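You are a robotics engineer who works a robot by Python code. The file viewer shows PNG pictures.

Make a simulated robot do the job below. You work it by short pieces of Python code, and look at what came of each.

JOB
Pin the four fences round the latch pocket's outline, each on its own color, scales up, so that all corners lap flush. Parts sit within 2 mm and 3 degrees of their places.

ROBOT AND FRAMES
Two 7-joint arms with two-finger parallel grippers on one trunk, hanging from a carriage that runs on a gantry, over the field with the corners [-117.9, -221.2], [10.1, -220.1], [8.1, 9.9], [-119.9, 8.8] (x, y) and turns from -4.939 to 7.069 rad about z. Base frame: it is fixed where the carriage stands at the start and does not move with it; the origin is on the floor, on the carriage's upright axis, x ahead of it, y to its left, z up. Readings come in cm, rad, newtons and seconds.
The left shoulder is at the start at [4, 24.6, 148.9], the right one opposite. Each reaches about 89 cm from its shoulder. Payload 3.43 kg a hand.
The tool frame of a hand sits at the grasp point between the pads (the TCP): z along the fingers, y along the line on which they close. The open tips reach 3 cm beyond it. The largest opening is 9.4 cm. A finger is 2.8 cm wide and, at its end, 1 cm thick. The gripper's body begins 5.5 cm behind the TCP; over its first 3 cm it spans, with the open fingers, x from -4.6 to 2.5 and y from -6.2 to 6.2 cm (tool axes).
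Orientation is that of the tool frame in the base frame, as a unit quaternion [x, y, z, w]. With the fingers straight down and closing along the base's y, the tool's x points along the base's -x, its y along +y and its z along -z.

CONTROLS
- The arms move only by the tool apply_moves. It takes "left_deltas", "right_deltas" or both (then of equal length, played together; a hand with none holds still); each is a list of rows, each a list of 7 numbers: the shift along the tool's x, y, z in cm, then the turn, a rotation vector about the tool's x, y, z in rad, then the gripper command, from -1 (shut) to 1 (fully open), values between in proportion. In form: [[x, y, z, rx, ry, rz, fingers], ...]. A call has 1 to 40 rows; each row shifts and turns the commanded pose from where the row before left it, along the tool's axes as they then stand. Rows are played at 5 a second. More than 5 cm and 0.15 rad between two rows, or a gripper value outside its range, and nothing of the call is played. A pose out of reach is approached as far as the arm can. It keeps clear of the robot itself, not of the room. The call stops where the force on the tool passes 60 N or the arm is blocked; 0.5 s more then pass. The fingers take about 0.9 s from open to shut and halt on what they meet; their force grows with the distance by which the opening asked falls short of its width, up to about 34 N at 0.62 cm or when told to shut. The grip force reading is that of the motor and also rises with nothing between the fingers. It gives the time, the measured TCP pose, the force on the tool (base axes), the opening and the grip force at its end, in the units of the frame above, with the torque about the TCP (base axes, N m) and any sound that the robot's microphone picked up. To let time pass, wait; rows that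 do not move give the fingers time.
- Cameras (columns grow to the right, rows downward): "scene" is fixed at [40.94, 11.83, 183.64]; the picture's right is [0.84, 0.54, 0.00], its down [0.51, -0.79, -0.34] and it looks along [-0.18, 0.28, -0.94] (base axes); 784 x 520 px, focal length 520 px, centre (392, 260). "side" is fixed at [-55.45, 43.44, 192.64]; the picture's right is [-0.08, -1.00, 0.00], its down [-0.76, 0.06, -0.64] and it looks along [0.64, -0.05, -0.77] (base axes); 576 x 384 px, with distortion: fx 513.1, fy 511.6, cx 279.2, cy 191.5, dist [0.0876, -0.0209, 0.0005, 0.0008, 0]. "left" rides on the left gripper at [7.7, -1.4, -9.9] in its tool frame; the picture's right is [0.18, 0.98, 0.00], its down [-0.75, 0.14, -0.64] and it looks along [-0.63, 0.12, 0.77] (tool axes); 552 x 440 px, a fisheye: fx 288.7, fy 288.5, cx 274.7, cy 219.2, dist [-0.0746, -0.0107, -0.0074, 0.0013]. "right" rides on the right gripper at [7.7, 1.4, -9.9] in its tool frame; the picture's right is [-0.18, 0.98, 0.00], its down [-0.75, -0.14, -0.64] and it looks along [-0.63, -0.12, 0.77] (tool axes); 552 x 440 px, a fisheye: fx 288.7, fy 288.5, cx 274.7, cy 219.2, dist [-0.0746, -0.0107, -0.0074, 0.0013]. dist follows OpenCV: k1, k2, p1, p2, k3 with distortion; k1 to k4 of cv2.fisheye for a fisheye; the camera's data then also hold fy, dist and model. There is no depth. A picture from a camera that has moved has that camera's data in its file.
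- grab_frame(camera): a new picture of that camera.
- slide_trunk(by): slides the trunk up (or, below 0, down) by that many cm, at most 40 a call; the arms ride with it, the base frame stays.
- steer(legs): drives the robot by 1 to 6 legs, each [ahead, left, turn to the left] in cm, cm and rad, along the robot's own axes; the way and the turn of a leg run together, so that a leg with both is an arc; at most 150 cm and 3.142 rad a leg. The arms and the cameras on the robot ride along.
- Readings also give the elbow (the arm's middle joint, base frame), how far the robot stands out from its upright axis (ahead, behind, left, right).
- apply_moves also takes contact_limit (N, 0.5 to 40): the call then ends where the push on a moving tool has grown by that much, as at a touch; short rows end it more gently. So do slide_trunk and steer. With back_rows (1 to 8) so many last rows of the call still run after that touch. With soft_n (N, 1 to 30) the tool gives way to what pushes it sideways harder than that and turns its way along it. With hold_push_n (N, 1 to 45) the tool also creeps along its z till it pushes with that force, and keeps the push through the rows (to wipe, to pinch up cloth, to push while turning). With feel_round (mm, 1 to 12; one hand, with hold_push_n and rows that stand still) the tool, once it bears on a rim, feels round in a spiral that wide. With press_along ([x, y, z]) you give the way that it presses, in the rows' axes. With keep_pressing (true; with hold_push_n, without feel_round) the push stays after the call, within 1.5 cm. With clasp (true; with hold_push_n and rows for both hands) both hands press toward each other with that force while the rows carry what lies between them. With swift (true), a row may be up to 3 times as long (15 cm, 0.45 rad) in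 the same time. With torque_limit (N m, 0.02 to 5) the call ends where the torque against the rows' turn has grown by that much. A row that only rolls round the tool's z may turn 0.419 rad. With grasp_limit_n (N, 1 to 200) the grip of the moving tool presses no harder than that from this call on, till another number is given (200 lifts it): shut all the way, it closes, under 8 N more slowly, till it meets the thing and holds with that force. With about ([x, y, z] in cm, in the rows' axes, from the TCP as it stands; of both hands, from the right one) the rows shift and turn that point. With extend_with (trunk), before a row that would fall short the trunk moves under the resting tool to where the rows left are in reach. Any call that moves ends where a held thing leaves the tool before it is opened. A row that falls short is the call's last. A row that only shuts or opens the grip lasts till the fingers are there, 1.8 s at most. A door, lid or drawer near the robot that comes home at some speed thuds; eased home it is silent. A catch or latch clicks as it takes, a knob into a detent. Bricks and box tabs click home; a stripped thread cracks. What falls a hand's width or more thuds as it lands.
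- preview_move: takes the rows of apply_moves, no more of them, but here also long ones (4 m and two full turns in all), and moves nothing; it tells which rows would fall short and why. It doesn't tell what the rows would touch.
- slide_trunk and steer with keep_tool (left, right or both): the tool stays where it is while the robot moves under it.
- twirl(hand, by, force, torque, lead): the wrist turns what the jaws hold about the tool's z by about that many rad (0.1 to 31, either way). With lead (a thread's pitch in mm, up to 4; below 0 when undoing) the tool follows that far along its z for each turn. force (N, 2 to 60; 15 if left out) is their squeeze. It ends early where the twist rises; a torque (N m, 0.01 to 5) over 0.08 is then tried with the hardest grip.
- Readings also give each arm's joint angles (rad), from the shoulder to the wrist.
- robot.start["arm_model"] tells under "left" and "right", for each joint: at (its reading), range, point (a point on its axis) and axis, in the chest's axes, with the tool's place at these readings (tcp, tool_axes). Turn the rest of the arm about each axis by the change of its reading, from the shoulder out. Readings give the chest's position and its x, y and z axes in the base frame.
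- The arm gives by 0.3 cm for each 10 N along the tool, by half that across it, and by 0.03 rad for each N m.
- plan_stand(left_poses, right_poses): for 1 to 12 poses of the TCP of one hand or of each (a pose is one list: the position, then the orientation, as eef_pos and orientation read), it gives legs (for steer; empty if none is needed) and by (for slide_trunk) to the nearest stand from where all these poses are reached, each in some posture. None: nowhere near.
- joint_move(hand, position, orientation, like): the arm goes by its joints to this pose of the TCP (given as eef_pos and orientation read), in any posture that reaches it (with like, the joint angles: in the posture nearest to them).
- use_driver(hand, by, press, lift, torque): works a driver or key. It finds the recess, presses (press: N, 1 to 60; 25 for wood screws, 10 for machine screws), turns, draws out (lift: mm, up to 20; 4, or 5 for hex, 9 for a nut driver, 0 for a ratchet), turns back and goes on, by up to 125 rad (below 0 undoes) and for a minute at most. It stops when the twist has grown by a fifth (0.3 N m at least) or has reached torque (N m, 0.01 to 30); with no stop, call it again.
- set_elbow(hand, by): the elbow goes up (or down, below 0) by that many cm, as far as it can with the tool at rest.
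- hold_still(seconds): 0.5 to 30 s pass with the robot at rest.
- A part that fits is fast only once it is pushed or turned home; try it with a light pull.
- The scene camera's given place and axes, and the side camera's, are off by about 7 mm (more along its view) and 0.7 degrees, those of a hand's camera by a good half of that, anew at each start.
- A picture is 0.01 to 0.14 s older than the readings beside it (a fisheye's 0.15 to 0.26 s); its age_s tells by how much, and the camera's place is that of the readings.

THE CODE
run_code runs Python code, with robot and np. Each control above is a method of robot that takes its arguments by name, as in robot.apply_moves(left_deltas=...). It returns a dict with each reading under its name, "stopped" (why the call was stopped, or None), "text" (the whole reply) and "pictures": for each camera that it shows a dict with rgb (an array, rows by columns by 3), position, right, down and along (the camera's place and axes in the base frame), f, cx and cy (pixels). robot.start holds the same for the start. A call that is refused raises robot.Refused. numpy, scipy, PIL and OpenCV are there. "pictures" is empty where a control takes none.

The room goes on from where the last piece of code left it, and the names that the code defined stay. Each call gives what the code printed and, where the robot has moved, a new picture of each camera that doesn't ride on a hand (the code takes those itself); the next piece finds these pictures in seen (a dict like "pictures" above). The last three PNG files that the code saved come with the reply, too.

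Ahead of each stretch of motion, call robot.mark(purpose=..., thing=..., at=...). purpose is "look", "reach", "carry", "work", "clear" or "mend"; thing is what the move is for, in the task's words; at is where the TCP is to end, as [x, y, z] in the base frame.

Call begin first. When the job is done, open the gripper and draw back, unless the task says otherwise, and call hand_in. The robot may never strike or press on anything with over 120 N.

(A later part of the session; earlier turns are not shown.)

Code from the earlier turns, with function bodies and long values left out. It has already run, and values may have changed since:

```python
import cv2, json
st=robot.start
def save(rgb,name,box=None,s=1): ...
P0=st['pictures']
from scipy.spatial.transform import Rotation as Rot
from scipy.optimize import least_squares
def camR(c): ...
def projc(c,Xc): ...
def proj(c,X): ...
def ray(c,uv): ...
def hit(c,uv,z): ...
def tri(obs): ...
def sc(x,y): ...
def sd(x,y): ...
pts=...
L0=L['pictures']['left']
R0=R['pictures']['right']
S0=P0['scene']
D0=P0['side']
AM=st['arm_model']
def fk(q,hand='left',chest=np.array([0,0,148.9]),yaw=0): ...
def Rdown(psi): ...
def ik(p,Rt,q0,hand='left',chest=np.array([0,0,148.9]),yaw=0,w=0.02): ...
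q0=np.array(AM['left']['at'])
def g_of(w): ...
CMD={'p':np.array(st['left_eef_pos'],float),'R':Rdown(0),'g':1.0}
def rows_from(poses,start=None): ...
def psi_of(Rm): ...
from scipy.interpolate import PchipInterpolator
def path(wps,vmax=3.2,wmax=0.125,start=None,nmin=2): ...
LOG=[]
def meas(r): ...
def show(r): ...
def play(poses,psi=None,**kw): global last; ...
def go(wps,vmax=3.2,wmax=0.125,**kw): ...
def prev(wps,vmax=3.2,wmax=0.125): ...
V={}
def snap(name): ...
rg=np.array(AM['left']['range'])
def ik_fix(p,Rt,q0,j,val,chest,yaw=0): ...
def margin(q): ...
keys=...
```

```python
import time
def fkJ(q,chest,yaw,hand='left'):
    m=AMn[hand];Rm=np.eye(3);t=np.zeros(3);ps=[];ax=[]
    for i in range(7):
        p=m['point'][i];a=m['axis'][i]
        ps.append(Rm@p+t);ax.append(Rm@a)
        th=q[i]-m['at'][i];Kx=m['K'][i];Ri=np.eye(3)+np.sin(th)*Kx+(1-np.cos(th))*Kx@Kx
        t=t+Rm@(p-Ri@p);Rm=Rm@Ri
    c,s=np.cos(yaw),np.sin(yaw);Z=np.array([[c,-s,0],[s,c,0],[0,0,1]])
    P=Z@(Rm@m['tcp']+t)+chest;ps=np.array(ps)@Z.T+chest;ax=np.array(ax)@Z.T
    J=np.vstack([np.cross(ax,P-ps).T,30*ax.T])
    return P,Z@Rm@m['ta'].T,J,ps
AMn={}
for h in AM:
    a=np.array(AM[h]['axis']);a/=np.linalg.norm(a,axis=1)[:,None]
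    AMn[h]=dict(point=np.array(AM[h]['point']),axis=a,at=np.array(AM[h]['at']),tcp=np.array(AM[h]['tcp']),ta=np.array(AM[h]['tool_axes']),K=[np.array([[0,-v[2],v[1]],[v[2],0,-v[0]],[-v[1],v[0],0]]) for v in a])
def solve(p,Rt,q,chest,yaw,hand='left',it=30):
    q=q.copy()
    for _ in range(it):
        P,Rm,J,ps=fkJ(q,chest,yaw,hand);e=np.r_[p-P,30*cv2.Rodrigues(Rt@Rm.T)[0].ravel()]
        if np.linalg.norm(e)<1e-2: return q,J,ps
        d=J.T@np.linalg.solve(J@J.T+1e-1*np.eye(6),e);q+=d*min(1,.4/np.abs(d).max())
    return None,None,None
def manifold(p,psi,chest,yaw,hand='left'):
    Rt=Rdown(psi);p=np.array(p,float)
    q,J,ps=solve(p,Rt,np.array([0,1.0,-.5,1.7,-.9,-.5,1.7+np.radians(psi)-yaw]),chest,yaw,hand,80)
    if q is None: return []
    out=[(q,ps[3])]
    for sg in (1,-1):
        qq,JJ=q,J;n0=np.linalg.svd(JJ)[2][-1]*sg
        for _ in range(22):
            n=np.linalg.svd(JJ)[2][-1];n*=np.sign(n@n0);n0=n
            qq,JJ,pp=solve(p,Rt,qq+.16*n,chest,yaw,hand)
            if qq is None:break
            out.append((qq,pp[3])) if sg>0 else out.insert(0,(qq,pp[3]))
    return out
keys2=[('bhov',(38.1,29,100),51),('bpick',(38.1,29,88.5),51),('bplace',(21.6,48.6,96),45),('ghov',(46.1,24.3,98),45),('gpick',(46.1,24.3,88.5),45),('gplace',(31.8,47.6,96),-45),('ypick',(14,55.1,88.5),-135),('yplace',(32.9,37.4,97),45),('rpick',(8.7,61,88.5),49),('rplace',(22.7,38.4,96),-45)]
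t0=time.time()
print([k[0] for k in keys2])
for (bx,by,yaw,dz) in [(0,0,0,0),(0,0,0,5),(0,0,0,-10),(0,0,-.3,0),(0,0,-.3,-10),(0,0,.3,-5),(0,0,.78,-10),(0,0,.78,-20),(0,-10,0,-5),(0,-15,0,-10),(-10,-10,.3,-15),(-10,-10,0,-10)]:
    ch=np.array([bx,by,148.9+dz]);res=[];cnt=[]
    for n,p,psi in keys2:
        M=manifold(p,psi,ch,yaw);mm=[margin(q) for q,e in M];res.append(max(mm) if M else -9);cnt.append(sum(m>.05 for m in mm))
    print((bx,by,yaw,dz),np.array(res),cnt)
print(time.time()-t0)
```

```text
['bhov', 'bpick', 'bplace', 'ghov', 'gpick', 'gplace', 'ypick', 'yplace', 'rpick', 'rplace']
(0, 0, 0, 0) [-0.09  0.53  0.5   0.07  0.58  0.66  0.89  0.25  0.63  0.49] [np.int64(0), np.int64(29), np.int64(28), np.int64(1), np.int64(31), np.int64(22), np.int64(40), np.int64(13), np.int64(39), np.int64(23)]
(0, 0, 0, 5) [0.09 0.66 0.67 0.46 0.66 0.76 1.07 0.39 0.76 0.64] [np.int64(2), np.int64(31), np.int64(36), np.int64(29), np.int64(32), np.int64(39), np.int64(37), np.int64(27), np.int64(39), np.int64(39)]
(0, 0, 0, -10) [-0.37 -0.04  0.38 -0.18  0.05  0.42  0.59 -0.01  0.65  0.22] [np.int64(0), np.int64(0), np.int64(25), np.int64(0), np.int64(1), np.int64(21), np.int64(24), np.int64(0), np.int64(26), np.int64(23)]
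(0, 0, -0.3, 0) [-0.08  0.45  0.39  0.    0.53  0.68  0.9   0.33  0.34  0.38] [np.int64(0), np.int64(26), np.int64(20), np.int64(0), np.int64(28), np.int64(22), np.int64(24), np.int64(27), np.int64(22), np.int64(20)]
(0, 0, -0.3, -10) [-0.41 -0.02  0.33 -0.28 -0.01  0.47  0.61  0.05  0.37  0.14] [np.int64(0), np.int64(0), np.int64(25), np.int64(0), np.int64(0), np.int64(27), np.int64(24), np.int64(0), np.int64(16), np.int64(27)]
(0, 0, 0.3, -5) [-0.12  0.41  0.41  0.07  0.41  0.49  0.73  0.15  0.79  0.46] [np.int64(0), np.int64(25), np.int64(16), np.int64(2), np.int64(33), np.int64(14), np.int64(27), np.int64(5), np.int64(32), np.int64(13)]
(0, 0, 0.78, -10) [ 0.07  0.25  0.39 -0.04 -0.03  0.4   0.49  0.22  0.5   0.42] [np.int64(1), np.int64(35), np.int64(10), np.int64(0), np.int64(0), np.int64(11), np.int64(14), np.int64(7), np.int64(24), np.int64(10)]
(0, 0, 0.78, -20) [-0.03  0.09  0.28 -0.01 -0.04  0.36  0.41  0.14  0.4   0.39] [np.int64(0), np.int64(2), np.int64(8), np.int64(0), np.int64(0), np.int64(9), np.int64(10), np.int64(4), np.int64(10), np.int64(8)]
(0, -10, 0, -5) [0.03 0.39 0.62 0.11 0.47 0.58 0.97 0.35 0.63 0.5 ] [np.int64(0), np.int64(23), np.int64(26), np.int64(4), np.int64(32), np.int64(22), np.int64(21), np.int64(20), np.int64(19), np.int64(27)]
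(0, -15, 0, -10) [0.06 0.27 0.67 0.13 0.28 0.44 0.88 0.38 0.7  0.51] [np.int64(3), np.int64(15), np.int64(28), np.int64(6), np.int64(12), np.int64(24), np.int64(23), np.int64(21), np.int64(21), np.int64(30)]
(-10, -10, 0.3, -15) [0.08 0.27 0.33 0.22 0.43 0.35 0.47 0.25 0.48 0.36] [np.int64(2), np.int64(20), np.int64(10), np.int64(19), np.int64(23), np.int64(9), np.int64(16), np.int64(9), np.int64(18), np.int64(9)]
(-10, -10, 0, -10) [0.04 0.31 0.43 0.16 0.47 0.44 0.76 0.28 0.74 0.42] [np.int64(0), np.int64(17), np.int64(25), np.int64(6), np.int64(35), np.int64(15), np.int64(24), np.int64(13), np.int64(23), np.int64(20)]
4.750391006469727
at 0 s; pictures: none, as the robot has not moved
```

```python
keys3=[('bhov',(38.1,29,100),-129),('bhov97',(38.1,29,97),51),('bpick',(38.1,29,88.5),-129),('bplace',(21.6,48.6,96),-135),('ghov',(46.1,24.3,97),-135),('gpick',(46.1,24.3,88.5),-135),('gplace',(31.8,47.6,96),-225),('ypick',(14,55.1,88.5),45),('yplace',(32.9,37.4,97),-135),('rpick',(8.7,61,88.5),49),('rplace',(22.7,38.4,96),-45)]
print([k[0] for k in keys3])
for (bx,by,yaw,dz) in [(0,0,0,0),(0,0,0,5)]:
    ch=np.array([bx,by,148.9+dz]);res=[];cnt=[]
    for n,p,psi in keys3:
        M=manifold(p,psi,ch,yaw);mm=[margin(q) for q,e in M];res.append(max(mm) if M else -9);cnt.append(int(sum(m>.05 for m in mm)))
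    print((bx,by,yaw,dz),np.array(res),cnt)
for dz in (0,5):
  for z in (100,97):
    print('dz',dz,'z',z)
    for q,e in manifold((38.1,29,z),51,np.array([0,0,148.9+dz]),0)[::3]: print(q,e,round(margin(q),2))
prev([((38.1,29,100),-129,g_of(7)),((38.1,29,88.5),-129,g_of(6.4))])
```

```text
['bhov', 'bhov97', 'bpick', 'bplace', 'ghov', 'gpick', 'gplace', 'ypick', 'yplace', 'rpick', 'rplace']
(0, 0, 0, 0) [0.48 0.01 0.65 0.62 0.49 0.59 0.66 0.69 0.57 0.63 0.49] [13, 0, 38, 28, 14, 37, 22, 40, 18, 39, 23]
(0, 0, 0, 5) [0.55 0.41 0.72 0.77 0.56 0.66 0.76 0.8  0.66 0.76 0.64] [16, 20, 36, 36, 38, 34, 26, 38, 30, 39, 39]
dz 0 z 100
[ 0.3  -0.19  0.24  1.57 -3.94 -1.22  4.62] [ 16.64  18.96 117.82] -2.47
[ 0.31 -0.07  0.15  1.5  -3.59 -1.32  4.35] [ 17.27  22.81 117.62] -2.13
[ 0.32  0.02  0.12  1.46 -3.26 -1.36  4.02] [ 17.63  25.53 117.74] -1.79
[ 0.31  0.09  0.11  1.47 -2.93 -1.35  3.69] [ 17.2   27.9  117.71] -1.46
[ 0.27  0.17  0.08  1.52 -2.59 -1.3   3.37] [ 15.94  30.64 117.61] -1.12
[ 0.23  0.3  -0.03  1.59 -2.25 -1.18  3.13] [ 14.39  34.71 118.11] -0.78
[ 0.23  0.5  -0.24  1.67 -1.94 -1.    3.03] [ 13.91  40.22 120.33] -0.47
[ 0.33  0.7  -0.52  1.72 -1.69 -0.8   3.04] [ 15.18  45.26 124.26] -0.23
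[ 0.5   0.85 -0.84  1.76 -1.5  -0.64  3.1 ] [ 17.44  48.53 128.77] -0.1
[ 0.74  0.93 -1.19  1.79 -1.34 -0.52  3.16] [ 19.93  50.15 133.02] -0.16
[ 0.99  0.96 -1.55  1.82 -1.19 -0.42  3.23] [ 22.44  50.61 136.98] -0.23
[ 1.25  0.93 -1.9   1.84 -1.04 -0.33  3.31] [ 25.07  50.11 140.9 ] -0.31
[ 1.49  0.85 -2.24  1.86 -0.87 -0.24  3.4 ] [ 28.01  48.42 145.04] -0.4
[ 1.68  0.69 -2.56  1.88 -0.66 -0.16  3.52] [ 31.26  44.98 149.32] -0.52
[ 1.8   0.48 -2.84  1.9  -0.4  -0.1   3.67] [ 34.36  39.44 153.  ] -0.67
dz 0 z 97
[ 0.29 -0.03  0.08  1.37 -3.64 -1.47  4.46] [ 16.75  23.92 117.36] -2.17
[ 0.32  0.02  0.1   1.32 -3.32 -1.5   4.11] [ 17.55  25.57 117.7 ] -1.86
[ 0.32  0.06  0.14  1.32 -3.01 -1.5   3.75] [ 17.46  26.92 117.73] -1.54
[ 0.28  0.09  0.17  1.36 -2.7  -1.48  3.4 ] [ 16.41  28.28 117.43] -1.23
[ 0.23  0.15  0.14  1.44 -2.36 -1.41  3.08] [ 14.57  30.26 117.05] -0.9
[ 0.17  0.29  0.01  1.53 -2.04 -1.26  2.88] [ 12.73  34.27 117.46] -0.57
[ 0.19  0.49 -0.24  1.6  -1.77 -1.04  2.86] [ 12.63  39.98 119.79] -0.31
[ 0.29  0.69 -0.53  1.65 -1.57 -0.84  2.92] [ 14.38  44.89 123.62] -0.1
[ 0.47  0.83 -0.87  1.69 -1.4  -0.67  3.  ] [ 16.99  48.01 127.87] 0.0
[ 0.7   0.91 -1.22  1.72 -1.25 -0.54  3.09] [ 19.78  49.53 131.92] -0.08
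[ 0.96  0.93 -1.58  1.74 -1.11 -0.43  3.17] [ 22.59  49.9  135.73] -0.17
[ 1.21  0.9  -1.93  1.76 -0.97 -0.34  3.27] [ 25.52  49.25 139.53] -0.26
[ 1.44  0.8  -2.27  1.79 -0.8  -0.25  3.38] [ 28.74  47.35 143.5 ] -0.38
[ 1.61  0.64 -2.59  1.81 -0.59 -0.16  3.52] [ 32.17  43.66 147.47] -0.52
[ 1.72  0.43 -2.87  1.83 -0.34 -0.1   3.68] [ 35.26  37.94 150.66] -0.68
dz 5 z 100
[ 0.32  0.03  0.06  1.22 -3.37 -1.6   4.19] [ 17.68  25.79 122.77] -1.9
[ 0.33  0.04  0.14  1.2  -3.08 -1.61  3.82] [ 17.86  26.57 122.89] -1.61
[ 0.31  0.06  0.21  1.24 -2.78 -1.6   3.45] [ 17.08  27.22 122.6 ] -1.32
[ 0.25  0.07  0.25  1.31 -2.48 -1.56  3.1 ] [ 15.44  27.86 122.02] -1.01
[ 0.18  0.12  0.23  1.41 -2.15 -1.49  2.8 ] [ 13.12  29.32 121.46] -0.68
[ 0.13  0.27  0.04  1.5  -1.85 -1.3   2.67] [ 11.34  33.86 121.99] -0.39
[ 0.16  0.49 -0.24  1.56 -1.65 -1.06  2.73] [ 11.82  39.81 124.48] -0.18
[ 0.27  0.68 -0.55  1.6  -1.48 -0.85  2.83] [ 13.92  44.59 128.19] -0.01
[ 0.45  0.81 -0.88  1.64 -1.33 -0.68  2.94] [ 16.75  47.58 132.27] 0.07
[ 0.68  0.89 -1.24  1.66 -1.19 -0.55  3.04] [ 19.72  49.04 136.17] -0.03
[ 0.93  0.91 -1.59  1.69 -1.06 -0.44  3.13] [ 22.7   49.35 139.88] -0.13
[ 1.18  0.87 -1.95  1.71 -0.92 -0.34  3.24] [ 25.82  48.61 143.58] -0.24
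[ 1.4   0.77 -2.29  1.73 -0.75 -0.24  3.36] [ 29.19  46.56 147.42] -0.36
[ 1.57  0.61 -2.61  1.76 -0.54 -0.16  3.52] [ 32.68  42.72 151.14] -0.51
[ 1.67  0.4  -2.88  1.77 -0.3  -0.1   3.69] [ 35.72  36.93 154.02] -0.69
dz 5 z 97
[-0.14 -0.02  0.13  1.69 -0.02 -1.55  0.78] [  2.35  24.42 119.91] 0.38
[-0.13 -0.02  0.2   1.68 -0.39 -1.55  1.07] [  2.78  24.67 119.9 ] 0.38
[-0.09 -0.01  0.26  1.64 -0.75 -1.54  1.38] [  3.95  25.25 119.88] 0.4
[-0.04  0.03  0.29  1.58 -1.1  -1.53  1.7 ] [  5.68  26.4  119.96] 0.37
[ 0.02  0.1   0.25  1.51 -1.4  -1.48  2.04] [  7.6   28.81 120.32] 0.07
[ 0.06  0.27  0.04  1.48 -1.51 -1.3   2.34] [  9.05  33.85 121.54] -0.04
[ 0.12  0.48 -0.25  1.5  -1.45 -1.07  2.54] [ 10.76  39.57 124.09] 0.01
[ 0.25  0.66 -0.57  1.53 -1.34 -0.87  2.7 ] [ 13.37  44.03 127.57] 0.12
[ 0.43  0.79 -0.91  1.55 -1.23 -0.69  2.84] [ 16.49  46.83 131.35] 0.17
[ 0.65  0.85 -1.26  1.58 -1.11 -0.55  2.96] [ 19.69  48.18 135.03] 0.04
[ 0.9   0.87 -1.62  1.6  -0.99 -0.44  3.08] [ 22.91  48.39 138.56] -0.07
[ 1.13  0.82 -1.97  1.63 -0.85 -0.33  3.2 ] [ 26.25  47.5  142.1 ] -0.2
[ 1.34  0.72 -2.32  1.65 -0.68 -0.23  3.35] [ 29.78  45.25 145.69] -0.35
[ 1.5   0.56 -2.63  1.67 -0.48 -0.15  3.52] [ 33.29  41.24 149.04] -0.52
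[ 1.59  0.35 -2.91  1.68 -0.24 -0.09  3.71] [ 36.17  35.43 151.45] -0.71
25 left hand would fall short: row 19, 20, 21, 22, 23, 24, 25 (row 19: joint 1, 2 at its end (1 is at the shoulder); short by 1.7 cm and 0.052 rad; another posture of the arm reaches the last pose; with extend_with the robot looks for a place from which the rows are in reach)
at 0 s; pictures: scene, side
```

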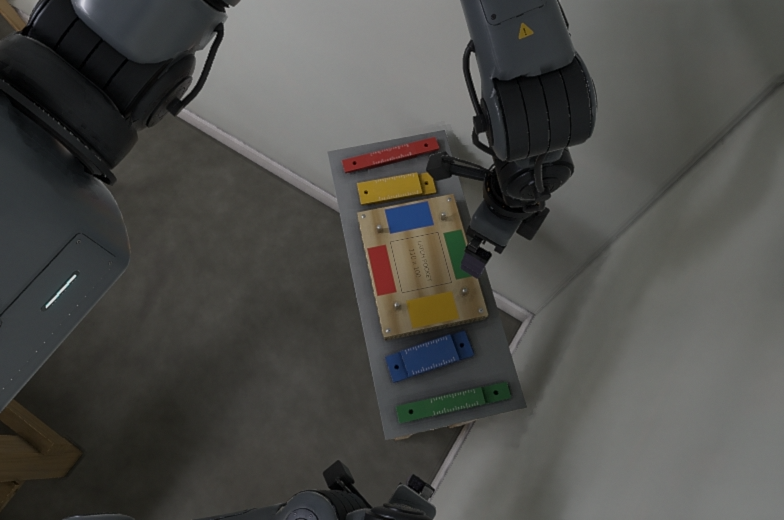

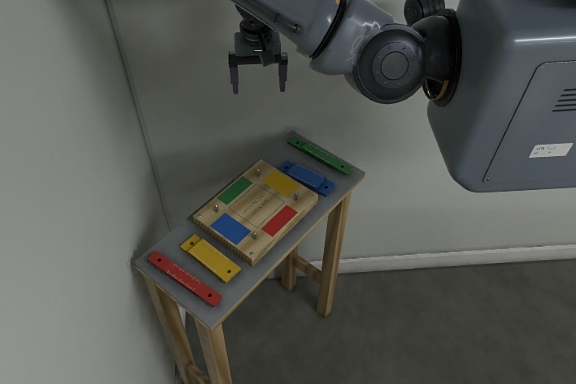

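```python
ch=np.array([0,0,148.9])
M=manifold((38.1,29,101),-129,ch,0)
for q,e in M[::2]: print(q,e,round(margin(q),2))
for n,p,psi in [('bpick',(38.1,29,88.5),-129),('gpick',(46.1,24.3,88.5),-135),('yplace',(32.9,37.4,97),45)]:
    print(n)
    for q,e in manifold(p,psi,ch,0)[::4]: print(q,e,round(margin(q),2))
qb=max(M,key=lambda a:margin(a[0]))[0];print(qb)
for s in np.linspace(0,1,11):
    P,Rm,J,ps=fkJ(q0+(qb-q0)*s,ch,0);print(P,Rm[:,2],round(psi_of(Rm)),ps[3],P+Rm@np.array([7.7,-1.4,-9.9]))
```

```text
[ 0.32 -0.25  0.31  1.62 -4.01 -1.14  1.48] [ 17.09  17.04 118.42] -2.55
[ 0.31 -0.15  0.22  1.58 -3.78 -1.22  1.34] [ 17.21  20.22 117.85] -2.32
[ 0.32 -0.07  0.16  1.54 -3.55 -1.28  1.15] [ 17.53  22.77 117.74] -2.09
[ 0.32 -0.01  0.13  1.51 -3.33 -1.31  0.94] [ 17.73  24.85 117.77] -1.86
[ 0.32  0.05  0.12  1.5  -3.1  -1.31  0.72] [ 17.61  26.69 117.78] -1.64
[ 0.31  0.11  0.1   1.52 -2.88 -1.3   0.51] [ 17.13  28.53 117.75] -1.41
[ 0.28  0.17  0.07  1.55 -2.65 -1.26  0.3 ] [ 16.31  30.61 117.75] -1.18
[ 0.26  0.26  0.01  1.59 -2.42 -1.19  0.13] [ 15.33  33.21 117.99] -0.95
[ 0.24  0.37 -0.1   1.64 -2.19 -1.1   0.01] [ 14.53  36.53 118.81] -0.73
[ 0.25  0.5  -0.24  1.69 -1.99 -0.98 -0.05] [ 14.34  40.27 120.51] -0.52
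[ 0.3   0.64 -0.42  1.73 -1.81 -0.85 -0.06] [ 14.93  43.82 123.03] -0.35
[ 0.39  0.76 -0.62  1.76 -1.66 -0.73 -0.05] [ 16.11  46.68 126.  ] -0.2
[ 0.51  0.86 -0.84  1.79 -1.53 -0.63 -0.01] [ 17.61  48.68 129.06] -0.06
[ 0.67  0.92 -1.07  1.81 -1.42 -0.55  0.03] [ 19.2   49.93 131.99] 0.05
[ 0.83  0.96 -1.3   1.83 -1.31 -0.48  0.07] [ 20.79  50.61 134.74] 0.15
[ 1.01  0.97 -1.54  1.84 -1.22 -0.41  0.11] [ 22.4   50.82 137.38] 0.25
[ 1.18  0.96 -1.77  1.86 -1.12 -0.35  0.16] [ 24.06  50.62 140.  ] 0.35
[ 1.35  0.92 -2.01  1.87 -1.01 -0.3   0.21] [ 25.83  49.97 142.7 ] 0.45
[ 1.51  0.86 -2.24  1.88 -0.9  -0.24  0.27] [ 27.76  48.74 145.53] 0.33
[ 1.65  0.77 -2.45  1.9  -0.76 -0.19  0.34] [ 29.84  46.75 148.46] 0.11
[ 1.75  0.64 -2.65  1.91 -0.6  -0.14  0.43] [ 31.99  43.82 151.3 ] -0.09
[ 1.83  0.5  -2.83  1.92 -0.43 -0.09  0.53] [ 34.    39.93 153.74] -0.27
[ 1.87  0.33 -2.99  1.93 -0.24 -0.07  0.63] [ 35.65  35.25 155.45] -0.43
bpick
[-0.1  -0.06  0.09  1.56  0.4  -1.44 -2.74] [  3.64  22.9  114.92] 0.26
[-0.12 -0.01  0.13  1.58 -0.07 -1.45 -2.31] [  2.88  24.76 114.89] 0.39
[-0.1   0.05  0.17  1.55 -0.53 -1.43 -1.88] [  3.57  26.93 114.96] 0.45
[-0.05  0.16  0.12  1.48 -0.95 -1.37 -1.43] [  5.47  30.34 115.39] 0.51
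[ 0.04  0.35 -0.1   1.42 -1.2  -1.19 -0.98] [  8.27  36.03 117.13] 0.27
[ 0.18  0.58 -0.49  1.42 -1.21 -0.92 -0.66] [ 11.96  42.04 120.78] 0.26
[ 0.41  0.75 -0.94  1.45 -1.11 -0.69 -0.42] [ 16.37  45.76 125.28] 0.36
[ 0.71  0.81 -1.41  1.48 -0.98 -0.5  -0.22] [ 20.92  47.11 129.78] 0.49
[ 1.01  0.79 -1.89  1.51 -0.82 -0.34 -0.03] [ 25.53  46.47 134.18] 0.65
[ 1.27  0.66 -2.35  1.54 -0.61 -0.21  0.19] [ 30.33  43.53 138.55] 0.22
[ 1.45  0.43 -2.76  1.57 -0.33 -0.11  0.46] [ 34.71  37.64 142.2 ] -0.19
[ 1.51  0.14 -3.12  1.58 -0.01 -0.07  0.75] [ 37.31  29.3  143.74] -0.55
gpick
[ 0.16 -0.11  0.01  1.26  0.66 -1.38 -3.  ] [ 12.41  20.8  116.15] 0.0
[ 0.11 -0.03 -0.01  1.32  0.22 -1.43 -2.55] [ 10.92  23.49 115.6 ] 0.37
[ 0.11  0.03 -0.    1.32 -0.25 -1.43 -2.12] [ 10.99  25.8  115.62] 0.44
[ 0.17  0.12 -0.03  1.26 -0.68 -1.38 -1.67] [ 12.62  28.51 116.21] 0.52
[ 0.26  0.25 -0.2   1.17 -1.03 -1.24 -1.23] [ 15.59  32.27 117.84] 0.44
[ 0.41  0.4  -0.55  1.12 -1.16 -0.97 -0.86] [ 19.21  36.43 120.85] 0.31
[ 0.61  0.52 -0.99  1.13 -1.14 -0.68 -0.58] [ 22.97  39.29 124.76] 0.33
[ 0.84  0.57 -1.45  1.17 -1.03 -0.42 -0.34] [ 26.78  40.35 129.11] 0.43
[ 1.08  0.54 -1.91  1.22 -0.87 -0.2  -0.11] [ 30.52  39.49 133.63] 0.59
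[ 1.29  0.42 -2.35  1.27 -0.65 -0.01  0.16] [ 33.95  36.51 137.97] 0.21
[ 1.43  0.23 -2.75  1.31 -0.35  0.11  0.46] [ 36.48  31.35 141.34] -0.19
[ 1.48  0.   -3.12  1.33 -0.02  0.15  0.78] [ 37.46  24.72 142.7 ] -0.56
yplace
[ 0.22  0.05  0.38  1.47 -3.42 -1.44  3.82] [ 14.22  27.51 116.57] -1.96
[ 0.2   0.11  0.42  1.46 -3.   -1.45  3.35] [ 13.56  29.67 116.64] -1.53
[ 0.14  0.17  0.43  1.52 -2.56 -1.4   2.9 ] [ 11.28  31.56 116.39] -1.1
[ 0.02  0.3   0.32  1.62 -2.11 -1.25  2.57] [  7.57  35.52 116.87] -0.64
[-0.06  0.58  0.04  1.71 -1.72 -0.98  2.53] [  5.55  43.35 120.53] -0.26
[ 0.02  0.89 -0.33  1.77 -1.43 -0.73  2.63] [  7.41  50.28 126.81] 0.03
[ 0.28  1.09 -0.79  1.81 -1.22 -0.56  2.75] [ 10.91  53.69 132.61] 0.25
[ 0.63  1.18 -1.27  1.83 -1.06 -0.45  2.84] [ 14.05  54.76 136.72] 0.16
[ 1.01  1.18 -1.75  1.85 -0.93 -0.38  2.92] [ 17.01  54.8  140.09] 0.08
[ 1.38  1.11 -2.23  1.87 -0.78 -0.3   3.02] [ 20.59  53.86 143.66] -0.02
[ 1.66  0.92 -2.68  1.89 -0.54 -0.22  3.17] [ 25.76  50.76 147.96] -0.16
[ 1.78  0.61 -3.05  1.91 -0.21 -0.16  3.38] [ 31.98  43.8  151.53] -0.48
[ 1.35  0.92 -2.01  1.87 -1.01 -0.3   0.21]
[ 37.46  41.19 121.39] [ 0.  0. -1.] 0 [ 15.84  53.39 162.68] [ 29.76  39.79 131.29]
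[ 35.88  45.63 120.17] [ 0.04 -0.01 -1.  ] -3 [ 11.67  55.58 160.74] [ 27.75  44.77 129.8 ]
[ 34.06  47.79 117.67] [ 0.06 -0.05 -1.  ] -8 [  8.5   57.2  157.64] [ 25.69  47.97 127.11]
[ 32.65  47.66 114.29] [ 0.06 -0.11 -0.99] -15 [  6.67  58.19 153.77] [ 24.23  49.36 123.54]
[ 31.97  45.54 110.64] [ 0.06 -0.17 -0.98] -25 [  6.32  58.56 149.64] [ 23.84  49.14 119.59]
[ 32.01  41.95 107.27] [ 0.04 -0.22 -0.97] -37 [  7.46  58.32 145.74] [ 24.67  47.65 115.81]
[ 32.57  37.66 104.56] [ 0.02 -0.26 -0.97] -52 [  9.93  57.52 142.55] [ 26.68  45.32 112.67]
[ 33.42  33.49 102.62] [-0.01 -0.26 -0.97] -70 [ 13.42  56.21 140.46] [ 29.65  42.6  110.49]
[ 34.48  30.24 101.39] [-0.04 -0.22 -0.98] -89 [ 17.52  54.46 139.72] [ 33.33  39.89 109.44]
[ 35.93  28.6  100.81] [-0.04 -0.13 -0.99] -109 [ 21.81  52.36 140.48] [ 37.48  37.55 109.57]
[ 38.1  29.  101. ] [-0. -0. -1.] -129 [ 25.83  49.97 142.7 ] [ 41.86  35.86 110.9 ]
at 0 s; pictures: none, as the robot has not moved
```

```python
robot.mark(purpose='reach',thing='blue fence',at=[38.1,29,88.8])
tgt=np.array([38.1,29,101.])
r=robot.joint_move(hand='left',position=tgt.tolist(),orientation=Rot.from_matrix(Rdown(-129)).as_quat().tolist(),like=[1.15,0.96,-1.72,1.85,-1.14,-0.37,0.15])
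last=r;LOG.append(r);CMD.update(p=tgt.copy(),R=Rdown(-129),psi=-129.)
print(r['text']);show(r)
c=snap('v1');save(c['rgb'],'a.png',None,2.5)
p,Rm=meas(r);print(Rm.T@(c['position']-p), camR(c)@Rm)
```

```text
t: 4.1
left_eef_pos: [38.22, 28.91, 101.14]
left_orientation: [0.902, 0.432, -0.001, -0.001]
left_wrist_force: [-0.4, 0.1, 0.0]
left_wrist_torque: [0.02, -0.01, -0.01]
left_gripper_width: 9.39
left_gripper_force: 0.1
left_joint angles: [1.129, 0.965, -1.691, 1.854, -1.164, -0.368, 0.148]
left_elbow: [23.65, 50.37, 139.04]
right_eef_pos: [46.22, 4.15, 112.06]
right_orientation: [0.0, 1.0, 0.0, 0.0]
right_wrist_force: [0.4, 0.1, 1.3]
right_wrist_torque: [0.0, -0.01, -0.03]
right_gripper_width: 9.42
right_gripper_force: 0.1
right_joint angles: [0.414, -0.169, -0.691, 1.559, 0.335, -2.004, 0.391]
right_elbow: [19.93, -16.87, 119.34]
trunk travel left (down, up): [-72.2, 5.9]
robot x, y, heading: [-0.09, 0.03, 0.0]
stands out: [51.2, 9.4, 58.1, 31.2]
chest position: [0.0, 0.12, 148.7]
chest axes: [[1.0, 0.0, 0.0001], [0.0, 1.0, -0.0001], [-0.0001, 0.0001, 1.0]]
t 4.1 stopped None pos [ 38.22  28.91 101.14] psi -128.82 zaxis [  -0.27    0.09 -100.  ] F [-0.4, 0.1, 0.0] T [0.02, -0.01, -0.01] w 9.39 gf 0.1
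   cmd [ 38.1  29.  101. ] -129.00 q [1.129, 0.965, -1.691, 1.854, -1.164, -0.368, 0.148] elbow [23.65, 50.37, 139.04] chest [0.0, 0.12, 148.7]
[ 7.8  -1.43 -9.79] [[ 0.18  0.98  0.  ]
 [-0.75  0.14 -0.64]
 [-0.63  0.12  0.77]]
at 4 s; pictures: scene, side, a.png
```

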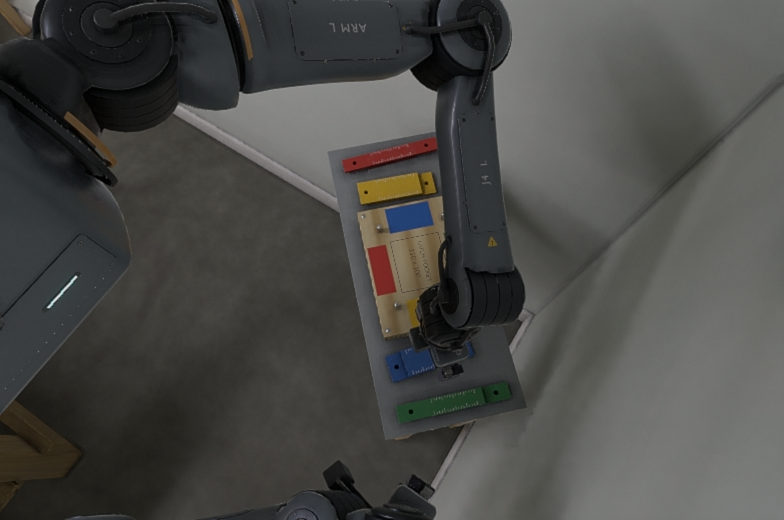

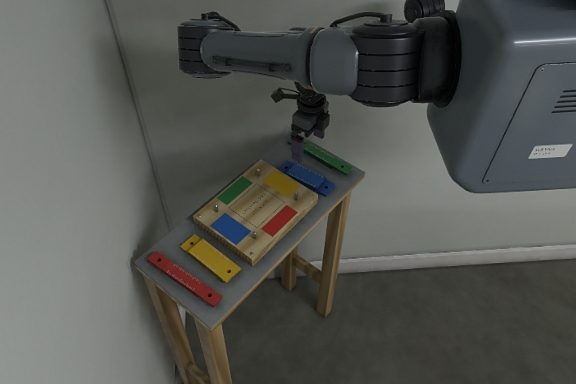

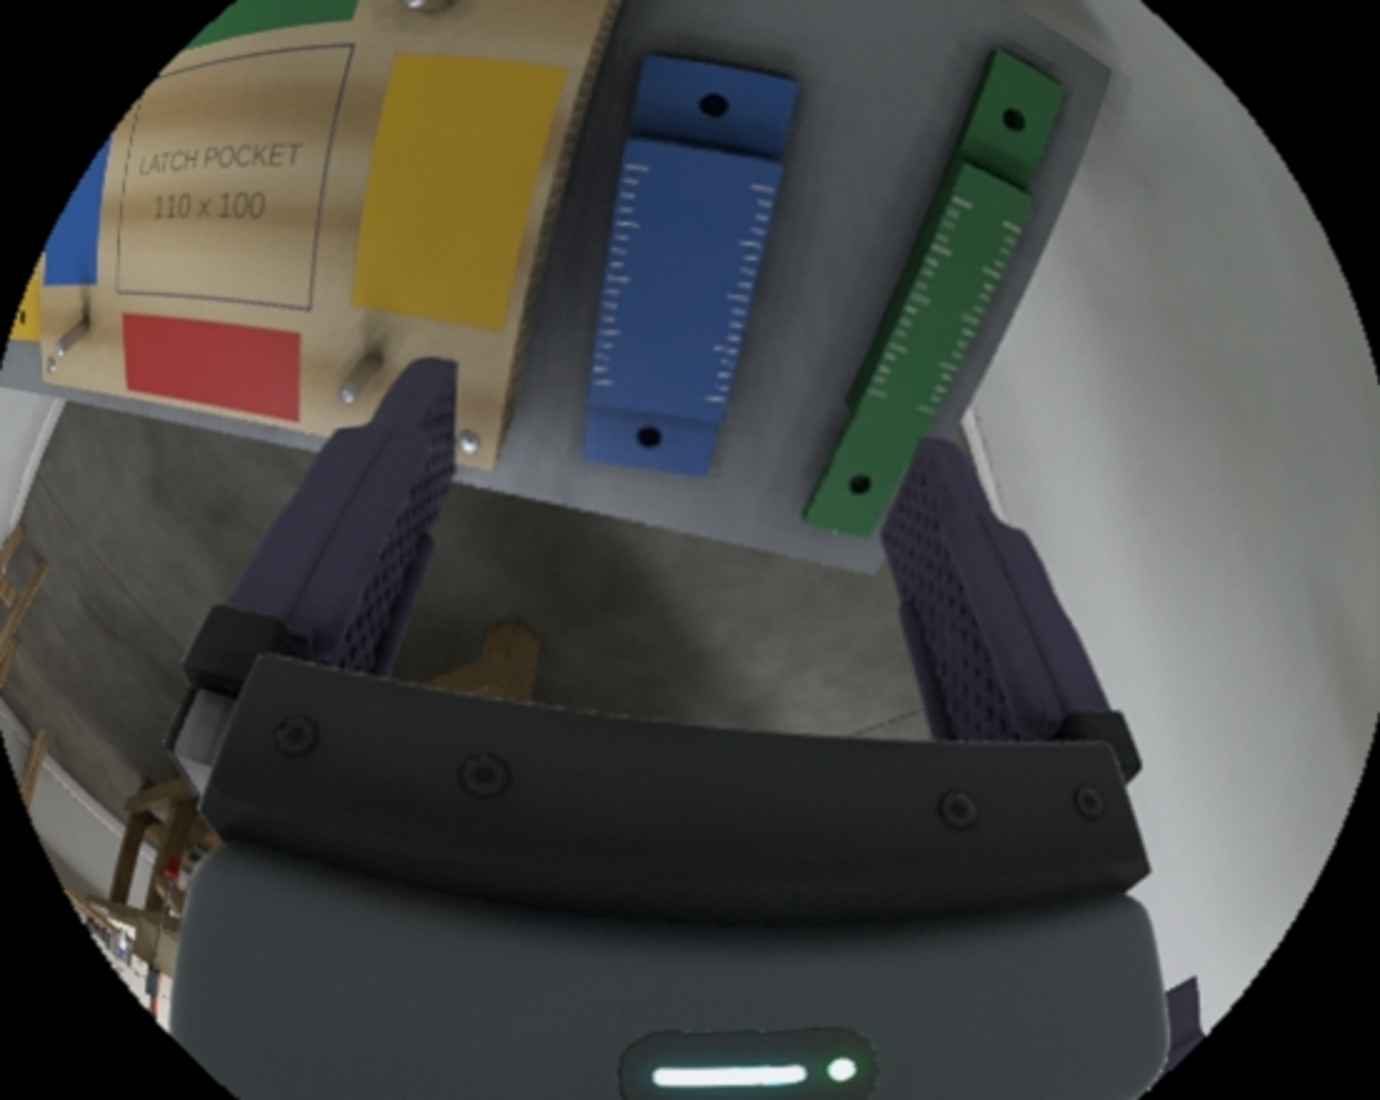

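```python
def gam(rgb,g=0.75): return (255*(rgb/255.)**g).astype(np.uint8)
save(gam(c['rgb']),'a.png',(0,0,240,200),6)
save(gam(c['rgb']),'b.png',(215,0,455,240),5)
```

```text
at 4 s; pictures: a.png, b.png
```

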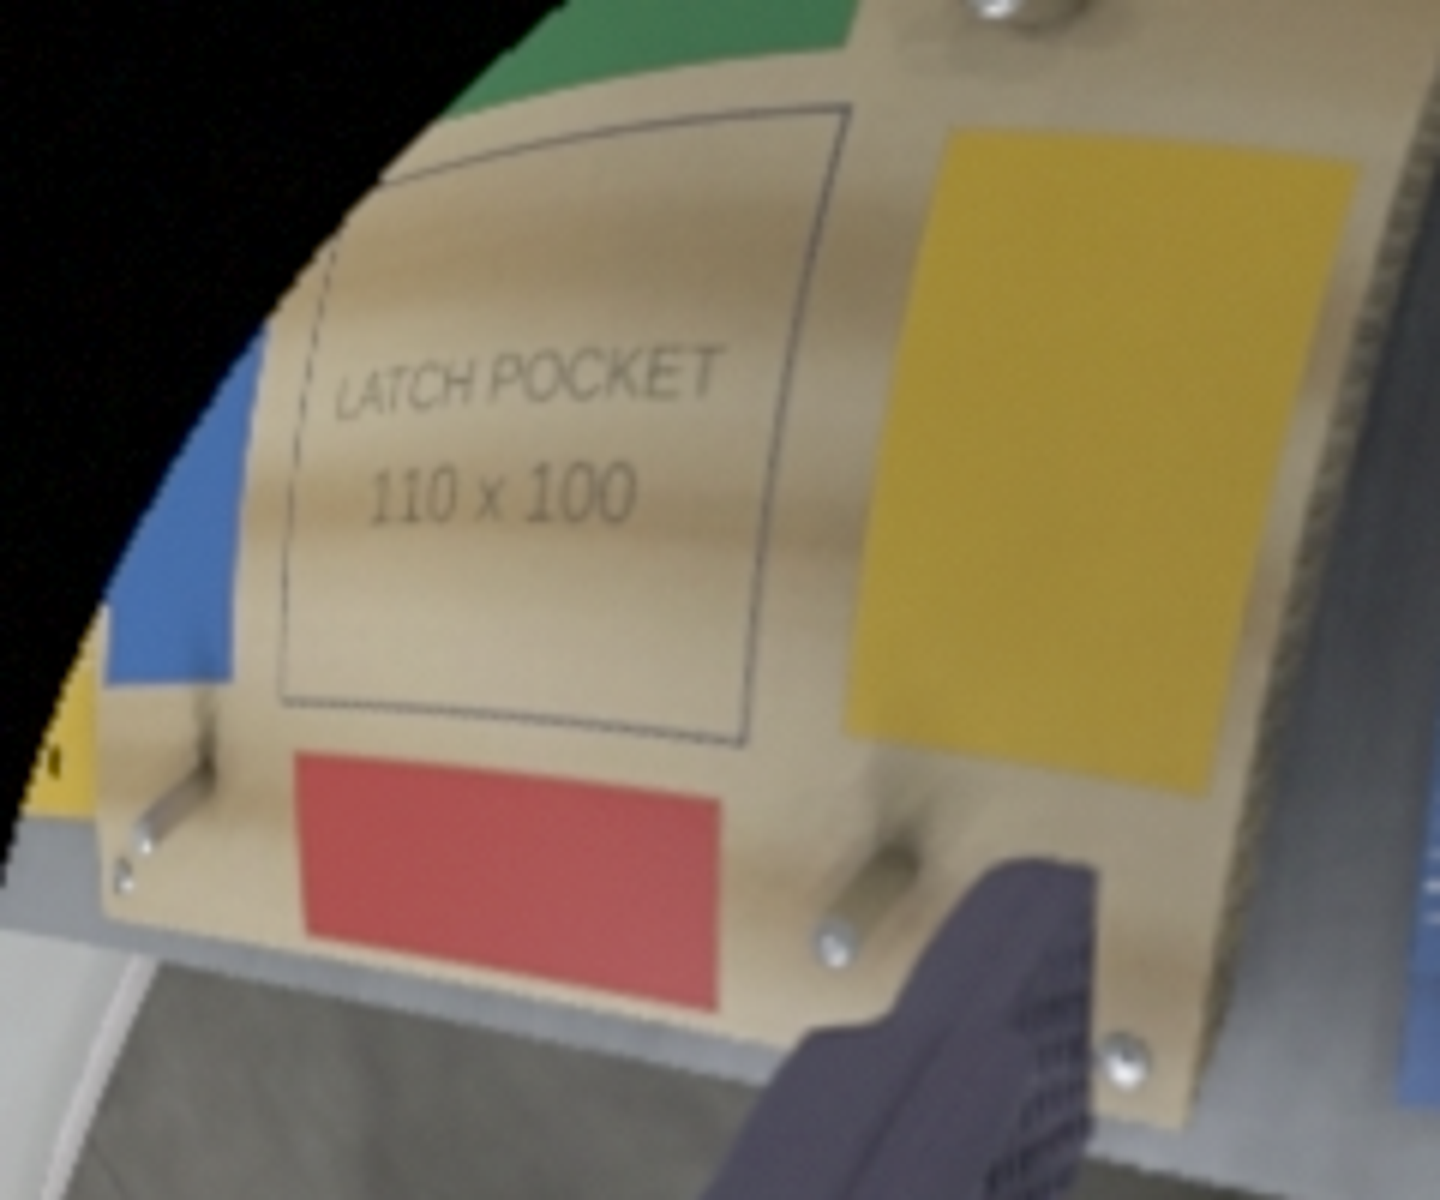

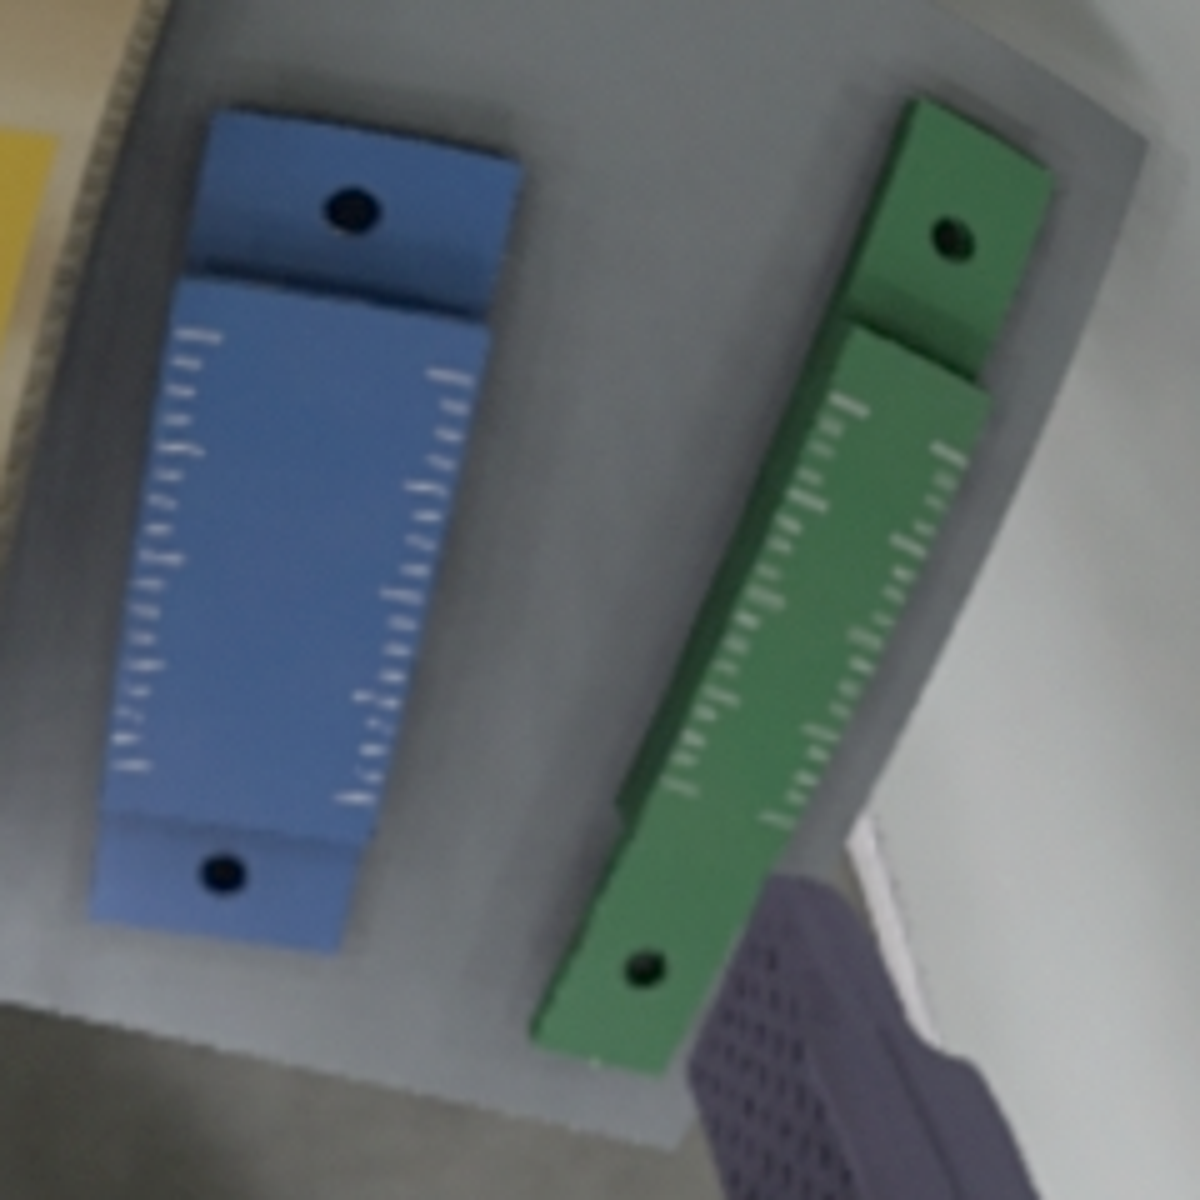

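```python
CAM0=np.array([7.7,-1.4,-9.9])
_p,_R=meas(st)
RC0=np.array([[0.1847,0.9828,0.0],[-0.7538,0.1417,-0.6417],[-0.6306,0.1185,0.7670]]);u_,s_,vt_=np.linalg.svd(RC0);RC0=u_@vt_
def toolpose(c):
    p1,R1=meas(c['read']);R2=camR(c).T@RC0
    Rm=Rot.from_matrix([R1,R2]).mean().as_matrix()
    p2=c['position']-Rm@CAM0
    if c.get('nocmd'): return (p1+p2)/2,Rm
    return (p1+p2+c['cmd']['p'])/3,Rm
PR={} # name: (value, prior mean, sigma)
def par(n,v,s=10.): PR[n]=[float(v),float(v),s]
for n,v in dict(bx=27.25,by=43,bz=89.2,bt=np.radians(45.3),oa=4.85,ob=5.35,si=6,so=11,sl=4.5,li=5.5,lo=9,ll=5,su=8.9,sv=11.8,sh=.2,Bu=9.8,Bv=12.7,pu=6.5,pv=8,ph=2.2,
  tx=27,ty=43,tt=np.radians(45.3),Tu=13.2,Tv=30.4,tz=85.4,H=1.6,Ls=8.2,Ws=2.5,Ss=4.8,Ll=10.6,Wl=1.5,Sl=5.4,
  bluX=38.1,bluY=29,bluT=np.radians(51),grnX=46.1,grnY=24.3,grnT=np.radians(45.4),yelX=14,yelY=55.1,yelT=np.radians(44.5),redX=8.7,redY=61.05,redT=np.radians(49.2)).items(): par(n,v)
def campar(n,sp,sr):
    for a in 'xyz': par(f'{n}_p{a}',0,sp);par(f'{n}_r{a}',0,sr)
campar('scene',.55,.009);campar('side',.55,.009);campar('right',.3,.005);campar('mount',.3,.005)
FIX={'scene':S0,'side':D0,'right':R0}
def addview(n): campar(n,.06,.0015);V[n]['tp']=toolpose(V[n])
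addview('v0');addview('v1')
def vec(P,n,k): return np.array([P[f'{n}_{k}{a}'] for a in 'xyz'])
def rod(v): return cv2.Rodrigues(np.asarray(v,float))[0]
def toolof(P,n):
    p,Rm=V[n]['tp'];return p+vec(P,n,'p'),rod(vec(P,n,'r'))@Rm
def camof(P,n):
    if n in FIX:
        c=FIX[n]
        if '_R' not in c: c['_R']=camR(c)
        return c,c['position']+vec(P,n,'p'),rod(vec(P,n,'r'))@c['_R']
    p,Rm=toolof(P,n)
    return V[n],p+Rm@(CAM0+vec(P,'mount','p')),rod(vec(P,'mount','r'))@RC0@Rm.T
def pj(P,n,X):
    c,p,Rm=camof(P,n);return projc(c,(np.atleast_2d(X)-p)@Rm.T)
def camfit(P,n):
    c,p,Rm=camof(P,n);d=dict(c);d.update(position=p,right=Rm[0],down=Rm[1],along=Rm[2]);return d
def fr(x,y,z,t,l):
    c,s=np.cos(t),np.sin(t);l=np.asarray(l,float)
    return np.stack([x+c*l[...,0]-s*l[...,1],y+s*l[...,0]+c*l[...,1],z+l[...,2]],-1)
def board(P,l): return fr(P['bx'],P['by'],P['bz'],P['bt'],l)
def fence(P,f,l): return fr(P[f+'X'],P[f+'Y'],P['tz'],P[f+'T'],l)
LOW={'blu':(1,1),'grn':(0,1),'yel':(0,1),'red':(0,0)}  # (near end low, far end low)
def fdim(P,f): return (P['pu'],P['Ls'],P['Ws'],P['Ss']) if f in('blu','yel') else (P['pv'],P['Ll'],P['Wl'],P['Sl'])
def Xof(P,n):
    k,w=n.split('_')
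    if k in LOW:  # w: h/c/s + end(n/f) + side(+/-)
        h,Lh,W,S=fdim(P,k);e=1 if w[1]=='f' else -1;z=P['H']*(.5 if LOW[k][(e+1)//2] else 1);sd_=0 if len(w)<3 else (1 if w[2]=='+' else -1)
        return fence(P,k,{'h':(e*h,0,z),'c':(e*Lh,sd_*W,z),'s':(e*S,sd_*W,P['H']),'u':(e*S,sd_*W,0)}[w[0]])
    sv=1 if w[0]=='B' else -1;su=1 if w[1]=='G' else -1
    if k=='t': return fr(P['tx'],P['ty'],P['tz'],P['tt'],(su*P['Tu'],sv*P['Tv'],0))
    a,b,z={'o':('oa','ob',0),'s':('su','sv',P['sh']),'c':('Bu','Bv',0),'p':('pu','pv',P['ph']),'q':('pu','pv',0),'si':('sl','si',0),'so':('sl','so',0),'li':('li','ll',0),'lo':('lo','ll',0)}[k]
    return board(P,(su*P[a],sv*P[b],z))
OBS=[]
def add(view,box,s,d,sig=.5):
    for n,xy in d.items(): OBS.append((view,n,np.array(box)+np.array(xy)/s-.5,sig*(2.5 if n[:2] in('p_','q_','t_','s_') else 1)))
ren={'red1':'red_hn','red2':'red_hf','yel1':'yel_hn','yel2':'yel_hf','blu1':'blu_hn','blu2':'blu_hf','grn1':'grn_hn','grn2':'grn_hf','t1':'t_BR','t2':'t_BG','t3':'t_YG','t4':'t_YR','pBR':'p_BR','pBG':'p_BG','pYG':'p_YG','pYR':'p_YR'}
for k,(a,b) in pts.items():
    n=ren.get(k,k);sg=.4*(2.5 if n[:2] in('p_','t_','s_') else 1);OBS.append(('scene',n,a,sg));OBS.append(('side',n,b,sg))
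add('scene',(310,110),4,{'so_BR':(300,399),'so_BG':(472,366),'si_BG':(495,459),'si_BR':(321,495),'lo_BR':(229,554),'li_BR':(304,539),'li_YR':(346,726),'lo_YR':(270,743),'li_BG':(534,493),'lo_BG':(607,479),'li_YG':(586,677),'si_YR':(386,764),'si_YG':(570,726),'so_YG':(598,834),'so_YR':(411,875),'c_BR':(189,411),'c_BG':(573,336),'c_YG':(712,822),'c_YR':(297,911),
 'red_cn+':(128,202),'red_cf+':(503,109),'yel_cn+':(188,293),'yel_sf+':(429,250),'blu_cn+':(303,986),'blu_cf+':(621,882),'grn_cn+':(344,1183),'grn_cf+':(790,1087)},.5)
add('v0',(100,0),4,{'s_YR':(380,67),'s_YG':(670,405),'s_BG':(1194,126),'o_YR':(598,37),'o_YG':(757,228),'o_BG':(1004,99),'si_YR':(562,69),'so_YR':(441,154),'so_YG':(586,329),'si_YG':(711,243),'li_YG':(783,243),'lo_YG':(839,322),'lo_BG':(1063,203),'li_BG':(1013,124),'si_BG':(1039,75),'so_BG':(1149,33),'c_YR':(343,71),'c_YG':(665,443),'c_BG':(1227,144),'blu_hn':(276,175),'blu_hf':(497,371),'grn_hn':(140,326),'grn_hf':(377,572),'yel_hf':(1237,26),'red_hf':(1393,31),'p_YR':(497,44),'p_YG':(722,310),'p_BG':(1103,112),'t_YG':(400,686),'t_YR':(42,298),'t_BG':(1472,110)})
add('right',(290,0),4,{'grn_hn':(374,149),'grn_hf':(654,455),'blu_hf':(727,235),'t_YR':(157,117),'t_YG':(652,585),'grn_cn-':(283,123),'grn_cf-':(668,522),'c_YG':(900,270)},.7)
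add('v1',(0,0),6,{'o_YG':(849,106),'o_YR':(744,744),'o_BR':(283,701),'li_YG':(845,46),'si_YG':(951,127),'so_YG':(1363,163),'so_YR':(1207,798),'si_YR':(843,735),'li_BR':(294,750),'li_YR':(722,799),'lo_YR':(718,1014),'lo_BR':(306,933),'si_BR':(233,681),'so_BR':(105,687),'s_YR':(1125,1062),'s_BR':(125,877),'c_YR':(1188,1130),'c_BR':(104,915),'p_YR':(833,947),'q_YR':(898,862),'p_BR':(141,841),'q_BR':(205,770),'yel_hn':(55,762)})
add('v1',(215,0),5,{'blu_hf':(353,211),'blu_hn':(224,874),'blu_cf+':(214,108),'blu_cf-':(526,162),'blu_sf+':(178,277),'blu_sf-':(493,326),'blu_cn+':(89,919),'blu_cn-':(339,954),'blu_sn+':(103,813),'blu_sn-':(372,843),'grn_hf':(953,240),'grn_hn':(645,969),'grn_cf+':(921,97),'grn_cf-':(1058,174),'grn_sf+':(856,324),'grn_sf-':(992,397),'grn_cn-':(664,1078),'grn_cn+':(534,1044),'grn_un+':(615,805),'t_YG':(1148,144),'t_YR':(680,1149)})
EXTRA=[]
def getP(): return {k:v[0] for k,v in PR.items()}
def fit(free=None,verbose=True):
    names=[k for k in PR if (free is None or free(k))];P=getP()
    mu=np.array([PR[k][1] for k in names]);sg=np.array([PR[k][2] for k in names])
    byv={}
    for o in OBS: byv.setdefault(o[0],[]).append(o)
    un=set(o[1] for o in OBS)
    def f(x):
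        P.update(zip(names,x));out=[(x-mu)/sg]
        XX={n:Xof(P,n) for n in un}
        for v,os_ in byv.items():
            out.append(((pj(P,v,np.array([XX[o[1]] for o in os_]))-np.array([o[2] for o in os_]))/np.array([o[3] for o in os_])[:,None]).ravel())
        for e in EXTRA: out.append(np.atleast_1d(e(P)))
        return np.concatenate(out)
    r=least_squares(f,np.array([PR[k][0] for k in names]),x_scale='jac',loss='soft_l1',f_scale=2.,max_nfev=25)
    for k,v in zip(names,r.x): PR[k][0]=v
    global SIG,COV,NAMES
    COV=np.linalg.inv(r.jac.T@r.jac);NAMES=names;SIG=dict(zip(names,np.sqrt(np.diag(COV))))
    print('rms',np.sqrt(np.mean(r.fun**2)),len(r.fun))
    return getP()
def rep(P,sel=lambda k:True):
    print('; '.join((f'{k} {np.degrees(P[k]):.2f}±{np.degrees(SIG.get(k,0)):.2f}°' if (k in('bt','tt') or k.endswith('T') or '_r' in k) else f'{k} {P[k]:.3f}±{SIG.get(k,0):.2f}') for k in PR if sel(k)))
P=fit();rep(P)
for v,n,uv,s in OBS:
    e=pj(P,v,Xof(P,n))[0]-uv
    if np.linalg.norm(e)>2*s: print(v,n,e)
```

```text
rms 0.9906458406851629 397
bx 27.035±0.07; by 43.080±0.07; bz 90.060±0.28; bt 45.55±0.21°; oa 4.826±0.03; ob 5.315±0.03; si 7.010±0.04; so 12.424±0.05; sl 4.463±0.02; li 5.804±0.03; lo 9.501±0.05; ll 4.935±0.03; su 8.879±0.07; sv 11.835±0.07; sh -0.059±0.12; Bu 9.880±0.05; Bv 12.911±0.05; pu 6.456±0.03; pv 7.944±0.04; ph 2.220±0.10; tx 26.821±0.10; ty 42.929±0.10; tt 45.60±0.23°; Tu 13.077±0.08; Tv 30.281±0.13; tz 86.558±0.29; H 1.551±0.08; Ls 7.938±0.04; Ws 2.480±0.02; Ss 4.946±0.04; Ll 10.425±0.05; Wl 1.475±0.02; Sl 5.419±0.04; bluX 37.998±0.07; bluY 29.141±0.07; bluT 51.66±0.23°; grnX 46.036±0.08; grnY 24.431±0.08; grnT 45.58±0.23°; yelX 13.692±0.13; yelY 55.078±0.12; yelT 44.71±0.41°; redX 8.400±0.16; redY 60.956±0.15; redT 49.38±0.36°;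 scene_px 0.333±0.37; scene_rx -0.47±0.21°; scene_py -0.577±0.36; scene_ry 0.07±0.23°; scene_pz 0.891±0.35; scene_rz 0.42±0.21°; side_px 0.199±0.42; side_rx -0.09±0.18°; side_py 0.129±0.43; side_ry -0.04±0.18°; side_pz 0.001±0.44; side_rz 0.00±0.22°; right_px -0.134±0.18; right_rx -0.14±0.26°; right_py 0.530±0.20; right_ry -0.04±0.24°; right_pz -0.159±0.24; right_rz -0.07±0.24°; mount_px -0.036±0.10; mount_rx -0.07±0.15°; mount_py -0.103±0.08; mount_ry -0.28±0.16°; mount_pz 0.055±0.23; mount_rz -0.24±0.17°; v0_px -0.001±0.06; v0_rx -0.01±0.08°; v0_py -0.007±0.06; v0_ry 0.01±0.08°; v0_pz -0.000±0.05; v0_rz 0.01±0.07°; v1_px 0.001±0.06; v1_rx -0.02±0.08°; v1_py -0.004±0.06; v1_ry -0.04±0.08°; v1_pz -0.002±0.06; v1_rz -0.01±0.07°
right c_YG [-6.89  9.58]
v1 blu_sn+ [-0.52 -1.28]
at 4 s; pictures: none, as the robot has not moved
```

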